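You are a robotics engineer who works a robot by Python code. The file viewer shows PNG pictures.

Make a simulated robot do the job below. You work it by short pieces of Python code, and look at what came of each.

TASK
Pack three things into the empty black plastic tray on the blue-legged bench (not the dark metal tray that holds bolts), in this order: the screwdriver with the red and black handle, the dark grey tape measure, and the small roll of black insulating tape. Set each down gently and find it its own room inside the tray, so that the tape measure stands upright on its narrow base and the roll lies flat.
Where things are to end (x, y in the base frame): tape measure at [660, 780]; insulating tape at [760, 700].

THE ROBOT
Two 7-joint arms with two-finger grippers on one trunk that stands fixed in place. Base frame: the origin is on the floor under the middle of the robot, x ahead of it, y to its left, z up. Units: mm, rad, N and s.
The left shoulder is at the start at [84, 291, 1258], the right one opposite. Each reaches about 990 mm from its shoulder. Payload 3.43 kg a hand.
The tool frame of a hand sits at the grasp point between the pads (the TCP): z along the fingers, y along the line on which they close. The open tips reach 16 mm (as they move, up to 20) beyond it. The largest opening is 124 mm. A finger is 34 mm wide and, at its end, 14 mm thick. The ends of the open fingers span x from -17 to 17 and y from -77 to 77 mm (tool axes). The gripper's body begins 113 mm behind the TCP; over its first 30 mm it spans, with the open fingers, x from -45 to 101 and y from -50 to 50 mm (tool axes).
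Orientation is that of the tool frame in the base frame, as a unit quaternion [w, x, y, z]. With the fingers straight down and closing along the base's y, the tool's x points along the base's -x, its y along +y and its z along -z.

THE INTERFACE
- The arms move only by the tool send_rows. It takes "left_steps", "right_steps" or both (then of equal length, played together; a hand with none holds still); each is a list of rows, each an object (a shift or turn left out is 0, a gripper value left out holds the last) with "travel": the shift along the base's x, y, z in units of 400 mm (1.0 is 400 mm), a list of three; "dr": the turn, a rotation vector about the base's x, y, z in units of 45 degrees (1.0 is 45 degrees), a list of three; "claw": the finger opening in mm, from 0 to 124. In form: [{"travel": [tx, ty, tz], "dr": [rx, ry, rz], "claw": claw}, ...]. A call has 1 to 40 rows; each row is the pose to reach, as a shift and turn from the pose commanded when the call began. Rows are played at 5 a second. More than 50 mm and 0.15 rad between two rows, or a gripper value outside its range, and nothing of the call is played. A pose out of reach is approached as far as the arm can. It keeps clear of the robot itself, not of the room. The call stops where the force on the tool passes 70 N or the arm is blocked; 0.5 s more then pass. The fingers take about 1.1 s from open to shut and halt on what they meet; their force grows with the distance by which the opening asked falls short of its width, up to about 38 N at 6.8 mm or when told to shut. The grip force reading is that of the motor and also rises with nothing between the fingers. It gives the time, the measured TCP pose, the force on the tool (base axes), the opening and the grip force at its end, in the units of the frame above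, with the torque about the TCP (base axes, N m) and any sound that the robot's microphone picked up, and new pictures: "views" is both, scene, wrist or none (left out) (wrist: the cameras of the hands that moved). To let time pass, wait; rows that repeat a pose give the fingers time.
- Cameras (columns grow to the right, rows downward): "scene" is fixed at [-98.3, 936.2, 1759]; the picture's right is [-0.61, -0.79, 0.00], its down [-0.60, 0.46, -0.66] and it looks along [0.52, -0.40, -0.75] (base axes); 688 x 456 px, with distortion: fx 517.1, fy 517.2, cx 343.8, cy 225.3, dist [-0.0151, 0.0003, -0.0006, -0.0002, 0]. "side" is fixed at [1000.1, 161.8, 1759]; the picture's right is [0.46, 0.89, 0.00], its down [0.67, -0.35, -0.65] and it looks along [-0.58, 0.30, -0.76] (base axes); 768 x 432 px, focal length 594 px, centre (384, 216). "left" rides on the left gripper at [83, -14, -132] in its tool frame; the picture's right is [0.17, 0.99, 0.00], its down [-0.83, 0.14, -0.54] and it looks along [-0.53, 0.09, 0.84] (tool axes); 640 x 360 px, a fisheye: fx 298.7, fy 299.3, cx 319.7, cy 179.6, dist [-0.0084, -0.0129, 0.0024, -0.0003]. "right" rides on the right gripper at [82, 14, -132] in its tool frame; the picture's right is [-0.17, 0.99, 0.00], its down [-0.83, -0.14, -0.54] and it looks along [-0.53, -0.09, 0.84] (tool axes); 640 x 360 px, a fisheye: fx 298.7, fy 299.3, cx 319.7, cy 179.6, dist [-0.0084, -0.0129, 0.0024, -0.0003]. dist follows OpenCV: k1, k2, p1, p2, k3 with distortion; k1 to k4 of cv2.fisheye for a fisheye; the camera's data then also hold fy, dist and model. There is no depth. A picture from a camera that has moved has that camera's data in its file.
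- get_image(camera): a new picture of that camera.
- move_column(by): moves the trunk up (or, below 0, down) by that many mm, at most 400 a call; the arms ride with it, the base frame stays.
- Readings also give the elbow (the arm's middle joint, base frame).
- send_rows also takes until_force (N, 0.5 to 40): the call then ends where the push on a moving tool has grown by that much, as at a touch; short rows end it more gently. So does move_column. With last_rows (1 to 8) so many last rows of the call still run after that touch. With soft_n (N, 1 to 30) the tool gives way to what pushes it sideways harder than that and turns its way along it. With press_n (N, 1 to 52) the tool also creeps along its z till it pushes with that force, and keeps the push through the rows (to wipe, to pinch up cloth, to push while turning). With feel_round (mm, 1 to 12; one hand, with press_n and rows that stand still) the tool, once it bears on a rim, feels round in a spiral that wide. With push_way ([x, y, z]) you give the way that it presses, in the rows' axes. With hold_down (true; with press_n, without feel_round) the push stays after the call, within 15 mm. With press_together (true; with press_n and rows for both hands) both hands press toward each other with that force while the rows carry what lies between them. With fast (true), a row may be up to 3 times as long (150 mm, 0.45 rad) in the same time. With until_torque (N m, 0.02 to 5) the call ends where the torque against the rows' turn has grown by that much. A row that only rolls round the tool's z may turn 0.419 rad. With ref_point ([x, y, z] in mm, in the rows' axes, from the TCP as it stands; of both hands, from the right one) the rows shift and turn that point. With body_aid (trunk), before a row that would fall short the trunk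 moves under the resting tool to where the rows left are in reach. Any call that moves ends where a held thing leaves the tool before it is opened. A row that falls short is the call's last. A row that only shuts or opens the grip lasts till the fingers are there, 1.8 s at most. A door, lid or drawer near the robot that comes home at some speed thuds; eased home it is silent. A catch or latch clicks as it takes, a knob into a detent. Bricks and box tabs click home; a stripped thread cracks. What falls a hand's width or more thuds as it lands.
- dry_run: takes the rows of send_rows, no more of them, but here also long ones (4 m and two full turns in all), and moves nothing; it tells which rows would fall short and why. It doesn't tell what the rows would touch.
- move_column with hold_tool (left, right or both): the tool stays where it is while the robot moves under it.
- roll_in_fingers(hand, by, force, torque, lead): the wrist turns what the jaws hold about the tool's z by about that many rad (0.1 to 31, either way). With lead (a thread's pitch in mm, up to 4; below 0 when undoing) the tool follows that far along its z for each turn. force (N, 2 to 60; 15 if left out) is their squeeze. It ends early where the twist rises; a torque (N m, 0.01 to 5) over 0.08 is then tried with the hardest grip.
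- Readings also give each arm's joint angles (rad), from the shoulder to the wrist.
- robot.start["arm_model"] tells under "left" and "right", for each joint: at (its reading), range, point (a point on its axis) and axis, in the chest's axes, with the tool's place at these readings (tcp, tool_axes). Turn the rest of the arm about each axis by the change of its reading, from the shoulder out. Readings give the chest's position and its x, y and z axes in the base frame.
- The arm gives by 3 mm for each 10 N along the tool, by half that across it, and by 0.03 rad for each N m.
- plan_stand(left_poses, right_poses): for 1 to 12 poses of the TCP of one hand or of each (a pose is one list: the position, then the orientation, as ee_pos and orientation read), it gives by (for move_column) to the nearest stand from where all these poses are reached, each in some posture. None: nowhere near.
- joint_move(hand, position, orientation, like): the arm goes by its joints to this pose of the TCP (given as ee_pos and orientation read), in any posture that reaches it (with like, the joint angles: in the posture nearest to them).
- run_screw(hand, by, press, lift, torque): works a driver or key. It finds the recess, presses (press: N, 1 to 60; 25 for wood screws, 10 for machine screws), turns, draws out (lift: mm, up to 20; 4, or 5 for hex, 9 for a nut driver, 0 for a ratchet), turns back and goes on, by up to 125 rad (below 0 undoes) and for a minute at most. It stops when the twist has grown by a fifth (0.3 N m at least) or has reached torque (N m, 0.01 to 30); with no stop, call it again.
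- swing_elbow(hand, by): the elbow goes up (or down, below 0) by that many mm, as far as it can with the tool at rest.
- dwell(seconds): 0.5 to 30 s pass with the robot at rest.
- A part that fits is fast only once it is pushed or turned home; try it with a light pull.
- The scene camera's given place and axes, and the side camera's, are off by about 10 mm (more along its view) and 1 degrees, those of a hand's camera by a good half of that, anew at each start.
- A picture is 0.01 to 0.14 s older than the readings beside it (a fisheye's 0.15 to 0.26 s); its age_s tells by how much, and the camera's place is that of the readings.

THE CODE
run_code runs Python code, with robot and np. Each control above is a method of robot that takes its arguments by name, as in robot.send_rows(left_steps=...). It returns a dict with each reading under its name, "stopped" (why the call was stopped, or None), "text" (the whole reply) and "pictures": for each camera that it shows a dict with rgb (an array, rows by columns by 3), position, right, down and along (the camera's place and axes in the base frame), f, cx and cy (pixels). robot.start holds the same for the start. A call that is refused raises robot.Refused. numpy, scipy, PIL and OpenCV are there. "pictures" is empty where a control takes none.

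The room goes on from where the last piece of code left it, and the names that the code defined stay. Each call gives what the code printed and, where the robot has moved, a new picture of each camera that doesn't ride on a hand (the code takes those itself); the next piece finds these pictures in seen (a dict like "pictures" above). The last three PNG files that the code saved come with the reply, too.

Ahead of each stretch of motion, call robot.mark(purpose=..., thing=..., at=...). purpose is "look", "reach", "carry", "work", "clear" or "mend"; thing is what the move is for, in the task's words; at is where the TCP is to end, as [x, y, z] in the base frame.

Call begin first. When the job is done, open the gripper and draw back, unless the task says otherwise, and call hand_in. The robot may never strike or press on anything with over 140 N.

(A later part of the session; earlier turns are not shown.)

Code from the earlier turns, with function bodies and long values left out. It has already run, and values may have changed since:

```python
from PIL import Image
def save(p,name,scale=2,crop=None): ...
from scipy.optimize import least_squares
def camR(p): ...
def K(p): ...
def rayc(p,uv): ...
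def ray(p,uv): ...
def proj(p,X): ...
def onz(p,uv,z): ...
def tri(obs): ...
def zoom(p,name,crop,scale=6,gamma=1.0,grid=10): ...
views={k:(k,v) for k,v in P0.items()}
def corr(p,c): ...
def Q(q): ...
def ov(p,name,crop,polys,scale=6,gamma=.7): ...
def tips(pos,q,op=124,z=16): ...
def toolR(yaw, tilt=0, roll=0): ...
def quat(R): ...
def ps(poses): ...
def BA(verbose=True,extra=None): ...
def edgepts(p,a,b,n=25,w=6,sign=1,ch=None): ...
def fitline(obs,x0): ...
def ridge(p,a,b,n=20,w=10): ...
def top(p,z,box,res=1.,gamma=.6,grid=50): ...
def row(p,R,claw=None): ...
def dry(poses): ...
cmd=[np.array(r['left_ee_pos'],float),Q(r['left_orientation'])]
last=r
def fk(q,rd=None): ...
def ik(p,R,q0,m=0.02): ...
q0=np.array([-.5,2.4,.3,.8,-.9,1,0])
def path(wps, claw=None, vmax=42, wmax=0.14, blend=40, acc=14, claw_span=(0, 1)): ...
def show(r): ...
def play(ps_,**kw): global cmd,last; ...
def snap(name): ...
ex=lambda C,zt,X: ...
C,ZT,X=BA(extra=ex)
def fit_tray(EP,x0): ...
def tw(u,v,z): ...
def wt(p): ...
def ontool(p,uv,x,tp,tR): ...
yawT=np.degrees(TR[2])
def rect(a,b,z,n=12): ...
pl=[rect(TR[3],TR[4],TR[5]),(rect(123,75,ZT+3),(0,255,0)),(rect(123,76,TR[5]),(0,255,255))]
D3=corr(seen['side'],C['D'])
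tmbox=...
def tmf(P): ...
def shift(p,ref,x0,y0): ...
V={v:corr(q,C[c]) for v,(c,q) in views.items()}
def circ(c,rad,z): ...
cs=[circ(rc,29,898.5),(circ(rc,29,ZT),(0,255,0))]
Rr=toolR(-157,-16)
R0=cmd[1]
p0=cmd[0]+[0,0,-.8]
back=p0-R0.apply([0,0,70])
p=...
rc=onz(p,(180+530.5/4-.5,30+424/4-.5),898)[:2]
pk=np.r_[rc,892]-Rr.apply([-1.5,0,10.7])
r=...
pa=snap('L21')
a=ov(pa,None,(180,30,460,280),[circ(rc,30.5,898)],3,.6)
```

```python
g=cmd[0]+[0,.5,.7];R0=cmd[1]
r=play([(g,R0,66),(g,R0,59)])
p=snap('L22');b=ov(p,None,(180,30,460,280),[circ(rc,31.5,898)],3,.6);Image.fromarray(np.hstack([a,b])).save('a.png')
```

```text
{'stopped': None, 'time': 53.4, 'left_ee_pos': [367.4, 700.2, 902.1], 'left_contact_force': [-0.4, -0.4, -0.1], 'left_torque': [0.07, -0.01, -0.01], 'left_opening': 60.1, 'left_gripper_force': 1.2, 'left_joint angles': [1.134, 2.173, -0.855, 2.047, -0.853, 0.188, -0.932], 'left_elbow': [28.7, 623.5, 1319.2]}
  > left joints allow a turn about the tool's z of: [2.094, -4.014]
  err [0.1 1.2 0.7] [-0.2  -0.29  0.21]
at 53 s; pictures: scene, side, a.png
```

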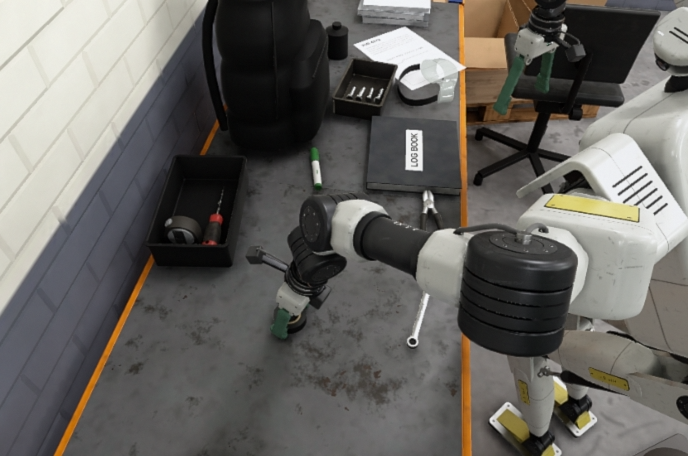

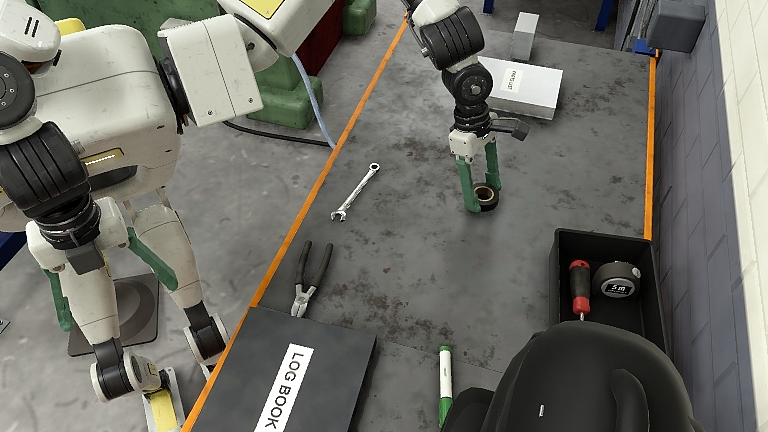

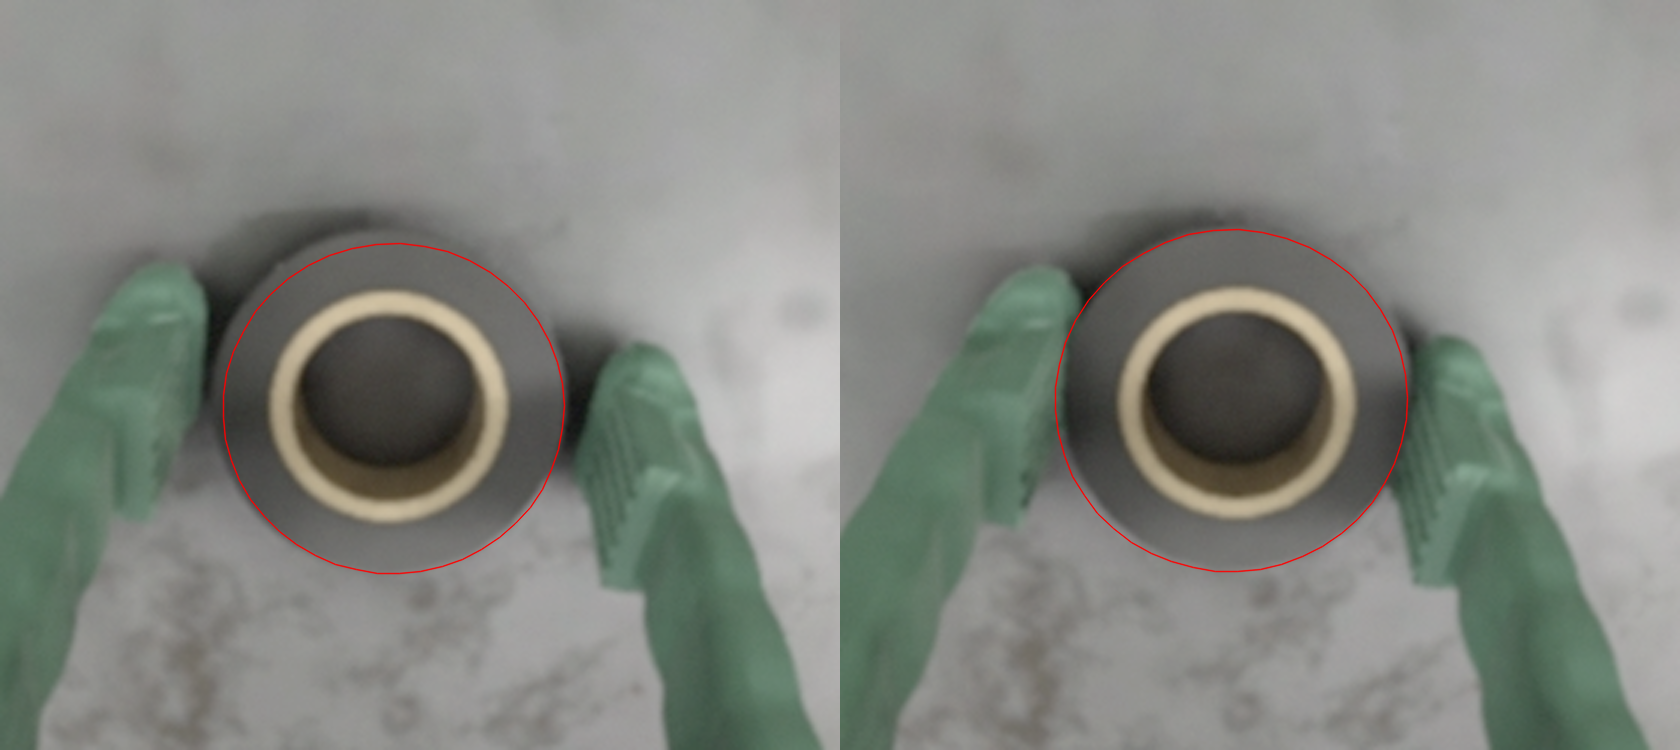

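```python
r=play([(g,R0,55.9)])
p=snap('L23');b=ov(p,None,(180,30,460,280),[circ(rc,31.5,898)],3,.6)
def ringc(p,z,box=(250,100,380,230)):
    im=p['rgb'].astype(float);m=((im[...,0]-im[...,2])>18)&(im[...,0]>0.72*im[box[1]:box[3],box[0]:box[2],0][(im[...,0]-im[...,2])[box[1]:box[3],box[0]:box[2]]>18].max())
    ys,xs=np.nonzero(m[box[1]:box[3],box[0]:box[2]]);Pn=np.array([onz(p,(x+box[0]+1e-3,y+box[1]),z)[:2] for x,y in zip(xs,ys)])
    s=least_squares(lambda c:np.linalg.norm(Pn-c[:2],axis=1)-c[2],np.r_[Pn.mean(0),19],loss='soft_l1');return s.x
c=ringc(p,898);print(c)
tp=np.array(last['left_ee_pos']);tR=Q(last['left_orientation'])
ro_in=tR.inv().apply(np.r_[c[:2],ZT]-tp);Rq=tR
gq=np.array([760,700,882.8])-Rq.apply(ro_in);print(ro_in,gq)
ref=p['rgb'][120:210,268:356].copy()
if 8<r['left_gripper_force']<25:
    robot.mark(purpose='carry',thing='small roll of black insulating tape',at=gq.round().tolist())
    r=play(path([(g+[5,0,20],R0)],vmax=12,acc=6))
    p=snap('L24');s,v=shift(p,ref,268,120);print(s,v)
    if not r['stopped'] and np.abs(s).max()<=1 and v>.85:
        hq=gq-Rq.apply([0,0,96])
        pp=path([([470,680,1002],Rq),(hq,Rq)],vmax=32,acc=8,blend=70);d=dry(pp+[(gq-[0,0,3],Rq)]);print(len(pp),d)
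        if d.startswith('every'):
            r=play(pp);p=snap('L25');print(shift(p,ref,268,120))
fp=[(q,(255,0,255)) for q in tips(gq,quat(Rq),70,12)]
ov(p,'a.png',(0,0,640,360),pl+fp+[(circ([760,700],31.5,883),(255,255,0))],2,.55)
```

```text
{'stopped': None, 'time': 53.9, 'left_ee_pos': [367.3, 700.2, 902.1], 'left_contact_force': [0.1, 0.4, 0.3], 'left_torque': [-0.03, 0.02, 0.0], 'left_opening': 60.1, 'left_gripper_force': 15.8, 'left_joint angles': [1.134, 2.173, -0.855, 2.047, -0.853, 0.188, -0.932], 'left_elbow': [28.7, 623.5, 1319.2]}
  > left joints allow a turn about the tool's z of: [2.094, -4.014]
  err [0.  1.2 0.7] [-0.2  -0.29  0.21]
[369.18461543 698.93086945  19.12285994]
[-4.92355006  1.7785352  21.78587613] [758.11538457 701.26913055 905.09050165]
{'stopped': None, 'time': 55.2, 'left_ee_pos': [371.9, 700.0, 922.5], 'left_contact_force': [-0.2, 0.0, -0.1], 'left_torque': [-0.02, 0.0, -0.01], 'left_opening': 60.1, 'left_gripper_force': 15.3, 'left_joint angles': [1.119, 2.192, -0.799, 2.035, -0.883, 0.23, -0.923], 'left_elbow': [32.0, 616.7, 1326.6]}
  > left joints allow a turn about the tool's z of: [2.094, -4.014]
  err [-0.4  1.   1.1] [-0.23 -0.18  0.21]
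[0 0] 0.9711447358131409
17 every row is in reach
{'stopped': None, 'time': 58.8, 'left_ee_pos': [734.1, 691.7, 997.8], 'left_contact_force': [0.5, -0.4, -1.0], 'left_torque': [-0.01, 0.03, -0.01], 'left_opening': 60.1, 'left_gripper_force': 16.1, 'left_joint angles': [-0.29, 2.529, 0.148, 0.834, -0.737, 0.873, -0.764], 'left_elbow': [375.2, 507.5, 1302.5]}
  > left joints allow a turn about the tool's z of: [2.443, -4.363]
  err [0.4 0.3 0.4] [-0.05 -0.24 -0.13]
(array([0, 0]), 0.8059943914413452)
at 59 s; pictures: scene, side, a.png
```

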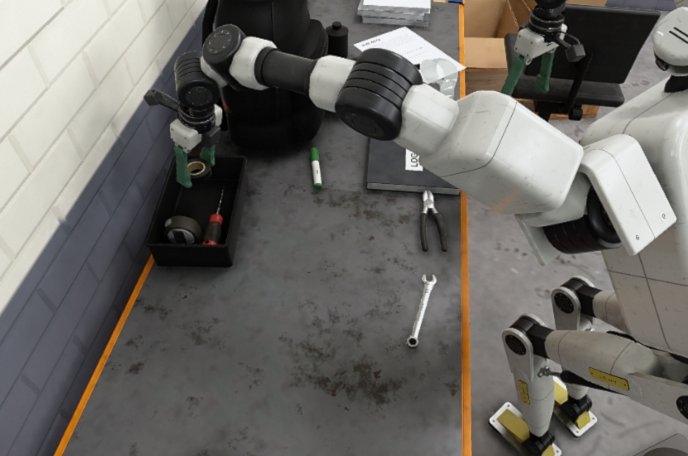

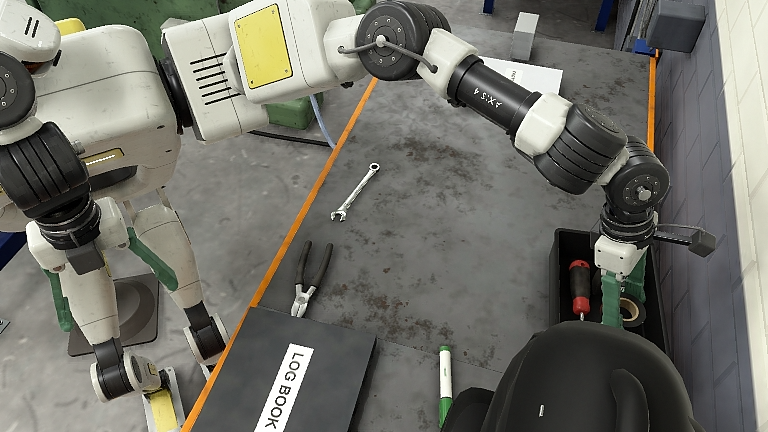

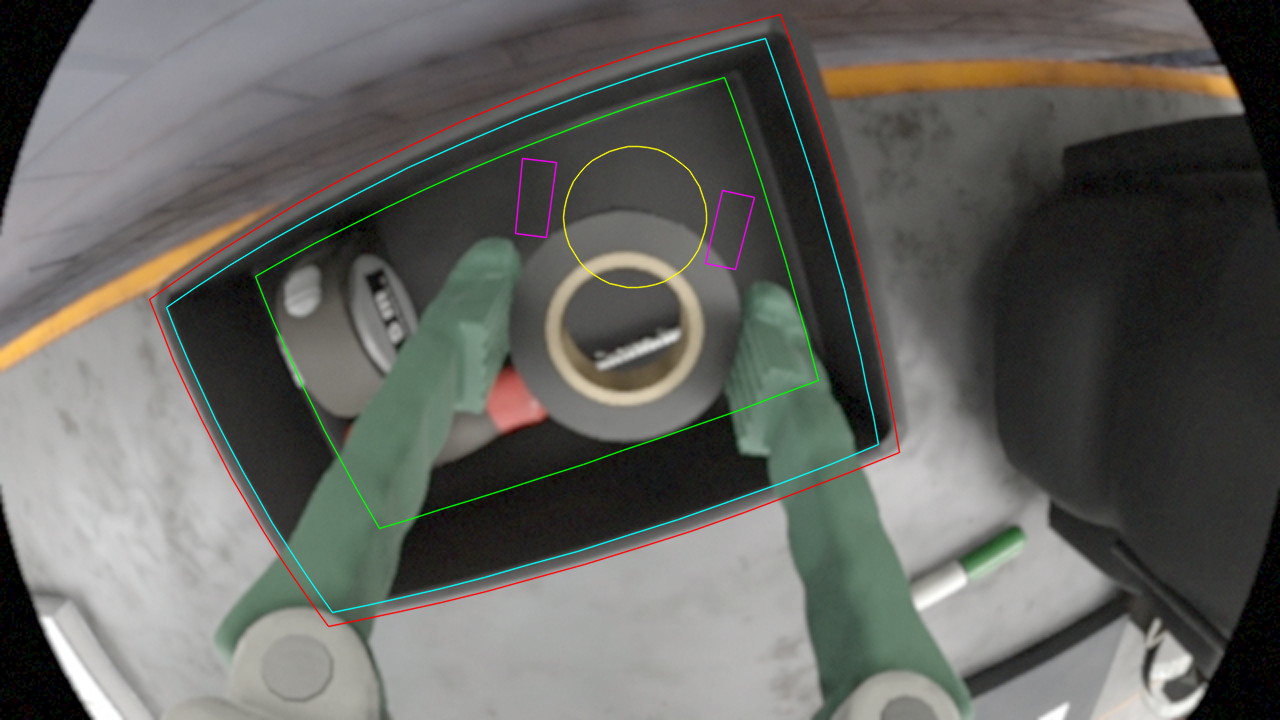

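```python
pp=path([(gq+[-1,0,7],Rq)],vmax=20,acc=6);d=dry(pp);print(d)
r=play(pp)
if not r['stopped'] and np.linalg.norm(np.array(r['left_contact_force'])-[0,0,-.5])<2.2:
    r=play([(gq+[0,0,z],Rq,None) for z in np.arange(5.5,-6,-1.5)],until_force=2.0)
p=snap('L26');ov(p,'a.png',(0,0,640,360),pl+[(circ([760,700],31.5,901),(255,255,0))],2,.55)
print('base',np.array(last['left_ee_pos'])+Q(last['left_orientation']).apply(ro_in))
```

```text
every row is in reach
{'stopped': None, 'time': 60.7, 'left_ee_pos': [756.6, 702.8, 912.8], 'left_contact_force': [-0.4, 0.3, -0.3], 'left_torque': [-0.01, 0.0, -0.04], 'left_opening': 60.1, 'left_gripper_force': 16.3, 'left_joint angles': [-0.506, 2.515, 0.209, 0.714, -0.606, 0.841, -0.696], 'left_elbow': [408.5, 510.6, 1240.7]}
  > left joints allow a turn about the tool's z of: [2.618, -4.189]
  err [-0.5  1.5  0.7] [-0.03 -0.35 -0.14]
{'stopped': "stopped in row 7 (left hand): the force on the tool changed by as much as was asked; the commanded pose now lies on the row's line, as far along as the tool got", 'time': 62.6, 'left_ee_pos': [757.6, 701.3, 906.2], 'left_contact_force': [0.3, -1.3, 0.0], 'left_torque': [0.0, 0.01, 0.0], 'left_opening': 60.1, 'left_gripper_force': 16.0, 'left_joint angles': [-0.518, 2.515, 0.213, 0.71, -0.597, 0.838, -0.689], 'left_elbow': [406.0, 509.5, 1237.2]}
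  > left joints allow a turn about the tool's z of: [2.618, -4.189]
  > stopped in row 7 (left hand): the force on the tool changed by as much as was asked; the commanded pose now lies on the row's line, as far along as the tool got
  err [-0.5  0.   6.1] [-0.04 -0.36 -0.02]
base [759.62262665 700.01356189 883.92259015]
at 63 s; pictures: scene, side, a.png
```

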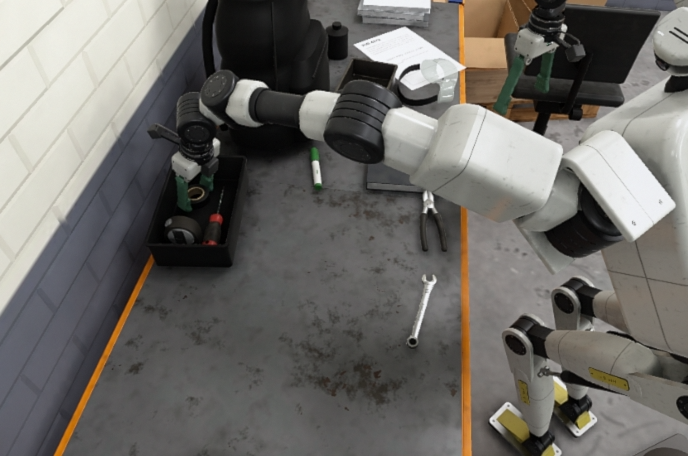

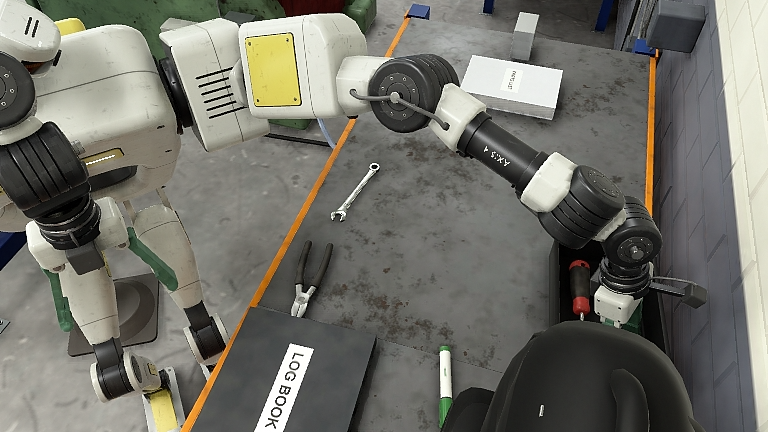

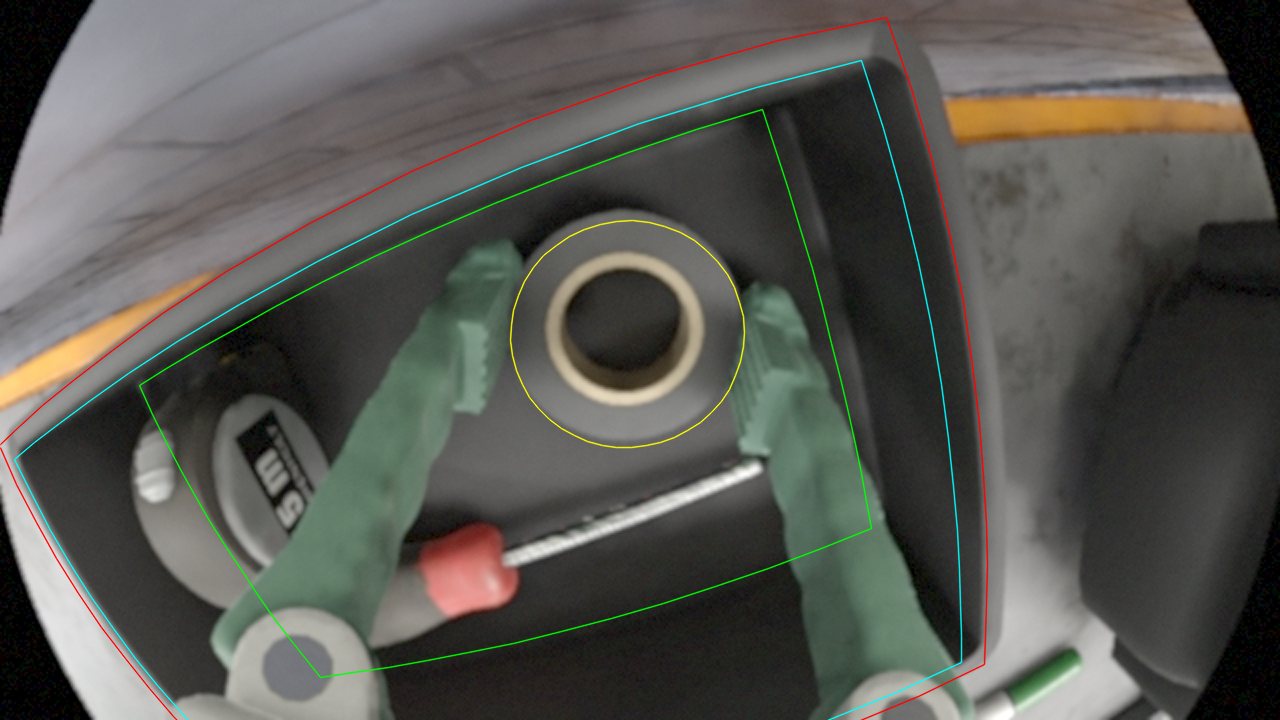

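```python
R0=cmd[1];p0=cmd[0]+[0,0,-.5];back=p0-R0.apply([0,0,115]);fin=np.array([590,600,1080.])
robot.mark(purpose='clear',thing='small roll of black insulating tape',at=fin.tolist())
r=play([(p0,R0,65),(p0,R0,72)])
if np.linalg.norm(r['left_contact_force'])<4:
    pp=path([(back,R0),(fin,R0)],claw=124,claw_span=(.6,1),vmax=32,acc=8,blend=25);d=dry(pp);print(len(pp),d)
    if d.startswith('every'): r=play(pp)
p=snap('L27')
Sf=corr(robot.get_image(camera='scene')['pictures']['scene'],C['S']);Df=corr(robot.get_image(camera='side')['pictures']['side'],C['D'])
chk=[pl[0],(circ([760,700],31.5,901.5),(255,255,0))]+[(q,(255,255,0)) for q in tmbox([660,780],yawT+90,883)]
ov(p,'a.png',(0,0,640,360),chk,2,.55)
Image.fromarray(np.hstack([ov(Sf,None,(130,140,270,280),chk,5,.5),ov(Df,None,(540,215,680,355),chk,5,.5)])).save('b.png')
```

```text
{'stopped': None, 'time': 63.8, 'left_ee_pos': [757.5, 700.9, 905.8], 'left_contact_force': [0.2, -1.1, 0.9], 'left_torque': [0.02, 0.03, -0.01], 'left_opening': 71.9, 'left_gripper_force': 0.1, 'left_joint angles': [-0.52, 2.515, 0.213, 0.71, -0.597, 0.836, -0.689], 'left_elbow': [406.0, 509.5, 1237.2]}
  > left joints allow a turn about the tool's z of: [2.618, -4.189]
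  err [-0.1 -0.4  0.1] [ 0.1   0.14 -0.09]
13 every row is in reach
{'stopped': None, 'time': 67.0, 'left_ee_pos': [588.4, 600.3, 1080.2], 'left_contact_force': [-0.7, -0.2, -0.4], 'left_torque': [0.0, 0.01, -0.01], 'left_opening': 124.1, 'left_gripper_force': 0.0, 'left_joint angles': [0.349, 2.393, 0.168, 1.602, -1.051, 0.571, -0.67], 'left_elbow': [215.5, 548.3, 1403.3]}
  > left joints allow a turn about the tool's z of: [2.443, -3.665]
  err [-1.6  0.3  0.2] [-0.02  0.11  0.  ]
at 67 s; pictures: scene, side, a.png, b.png
```

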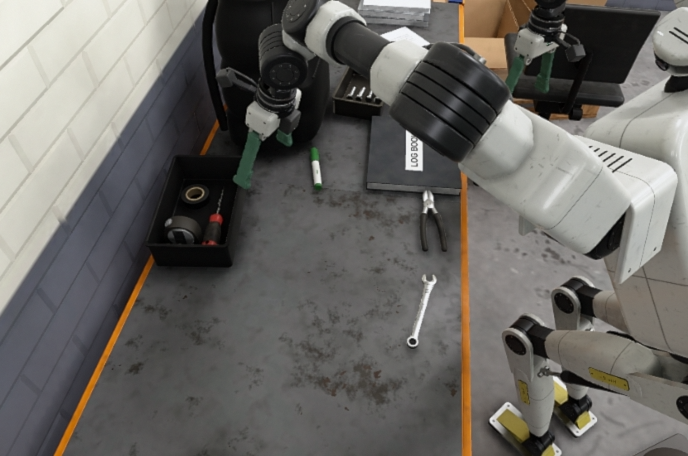

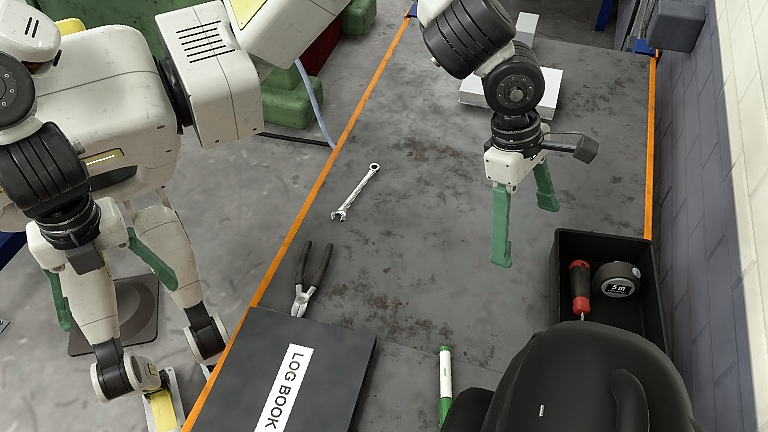

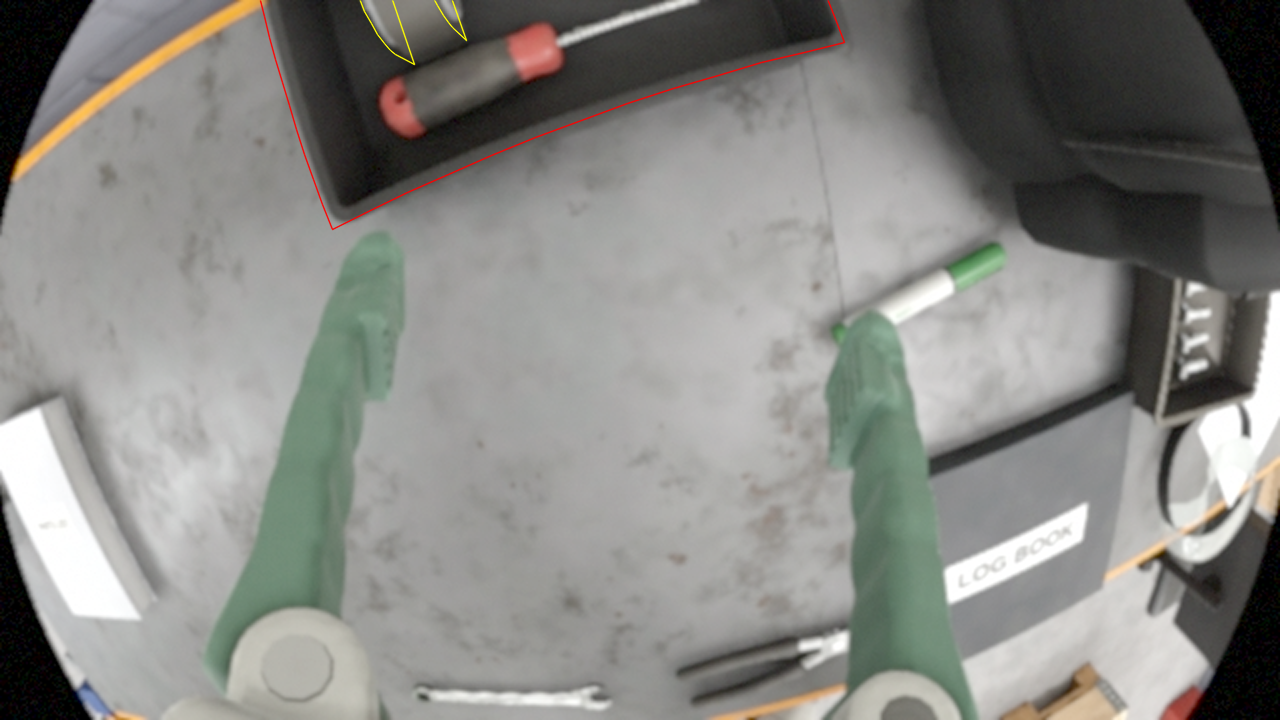

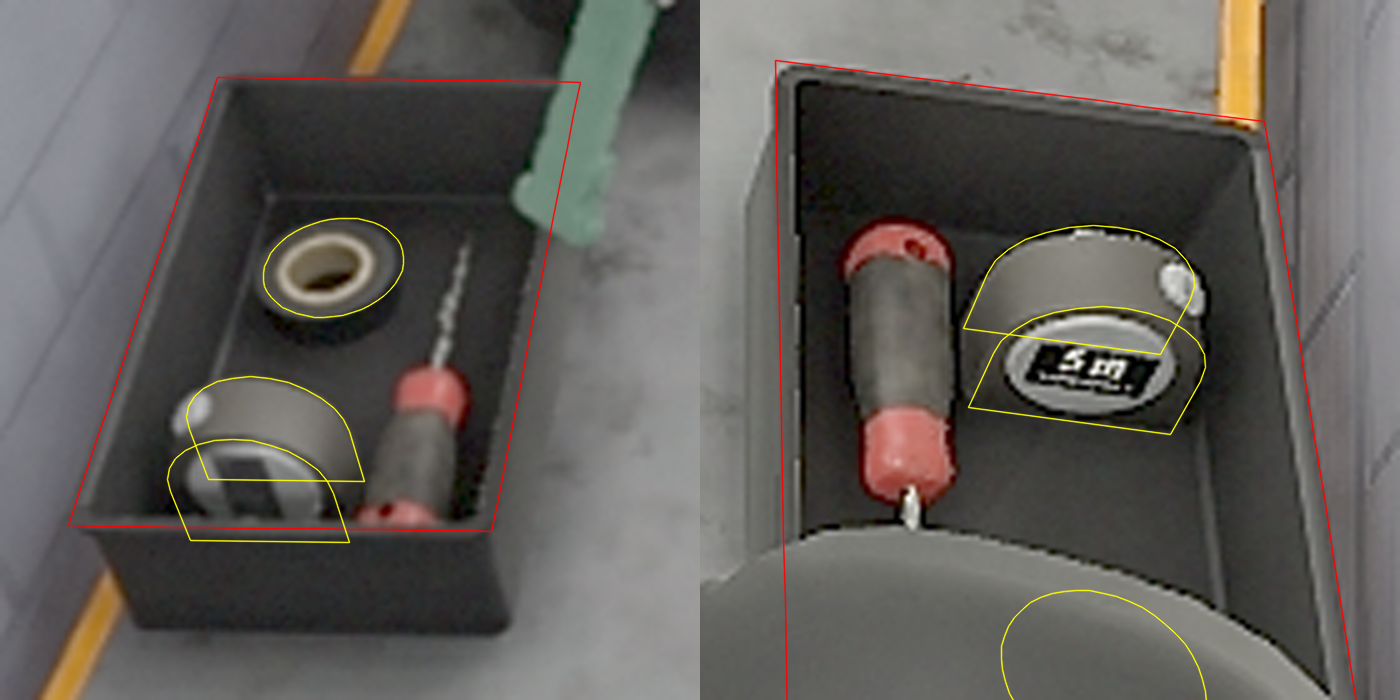

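Request:
hand_in()

```text
Handed in.
```

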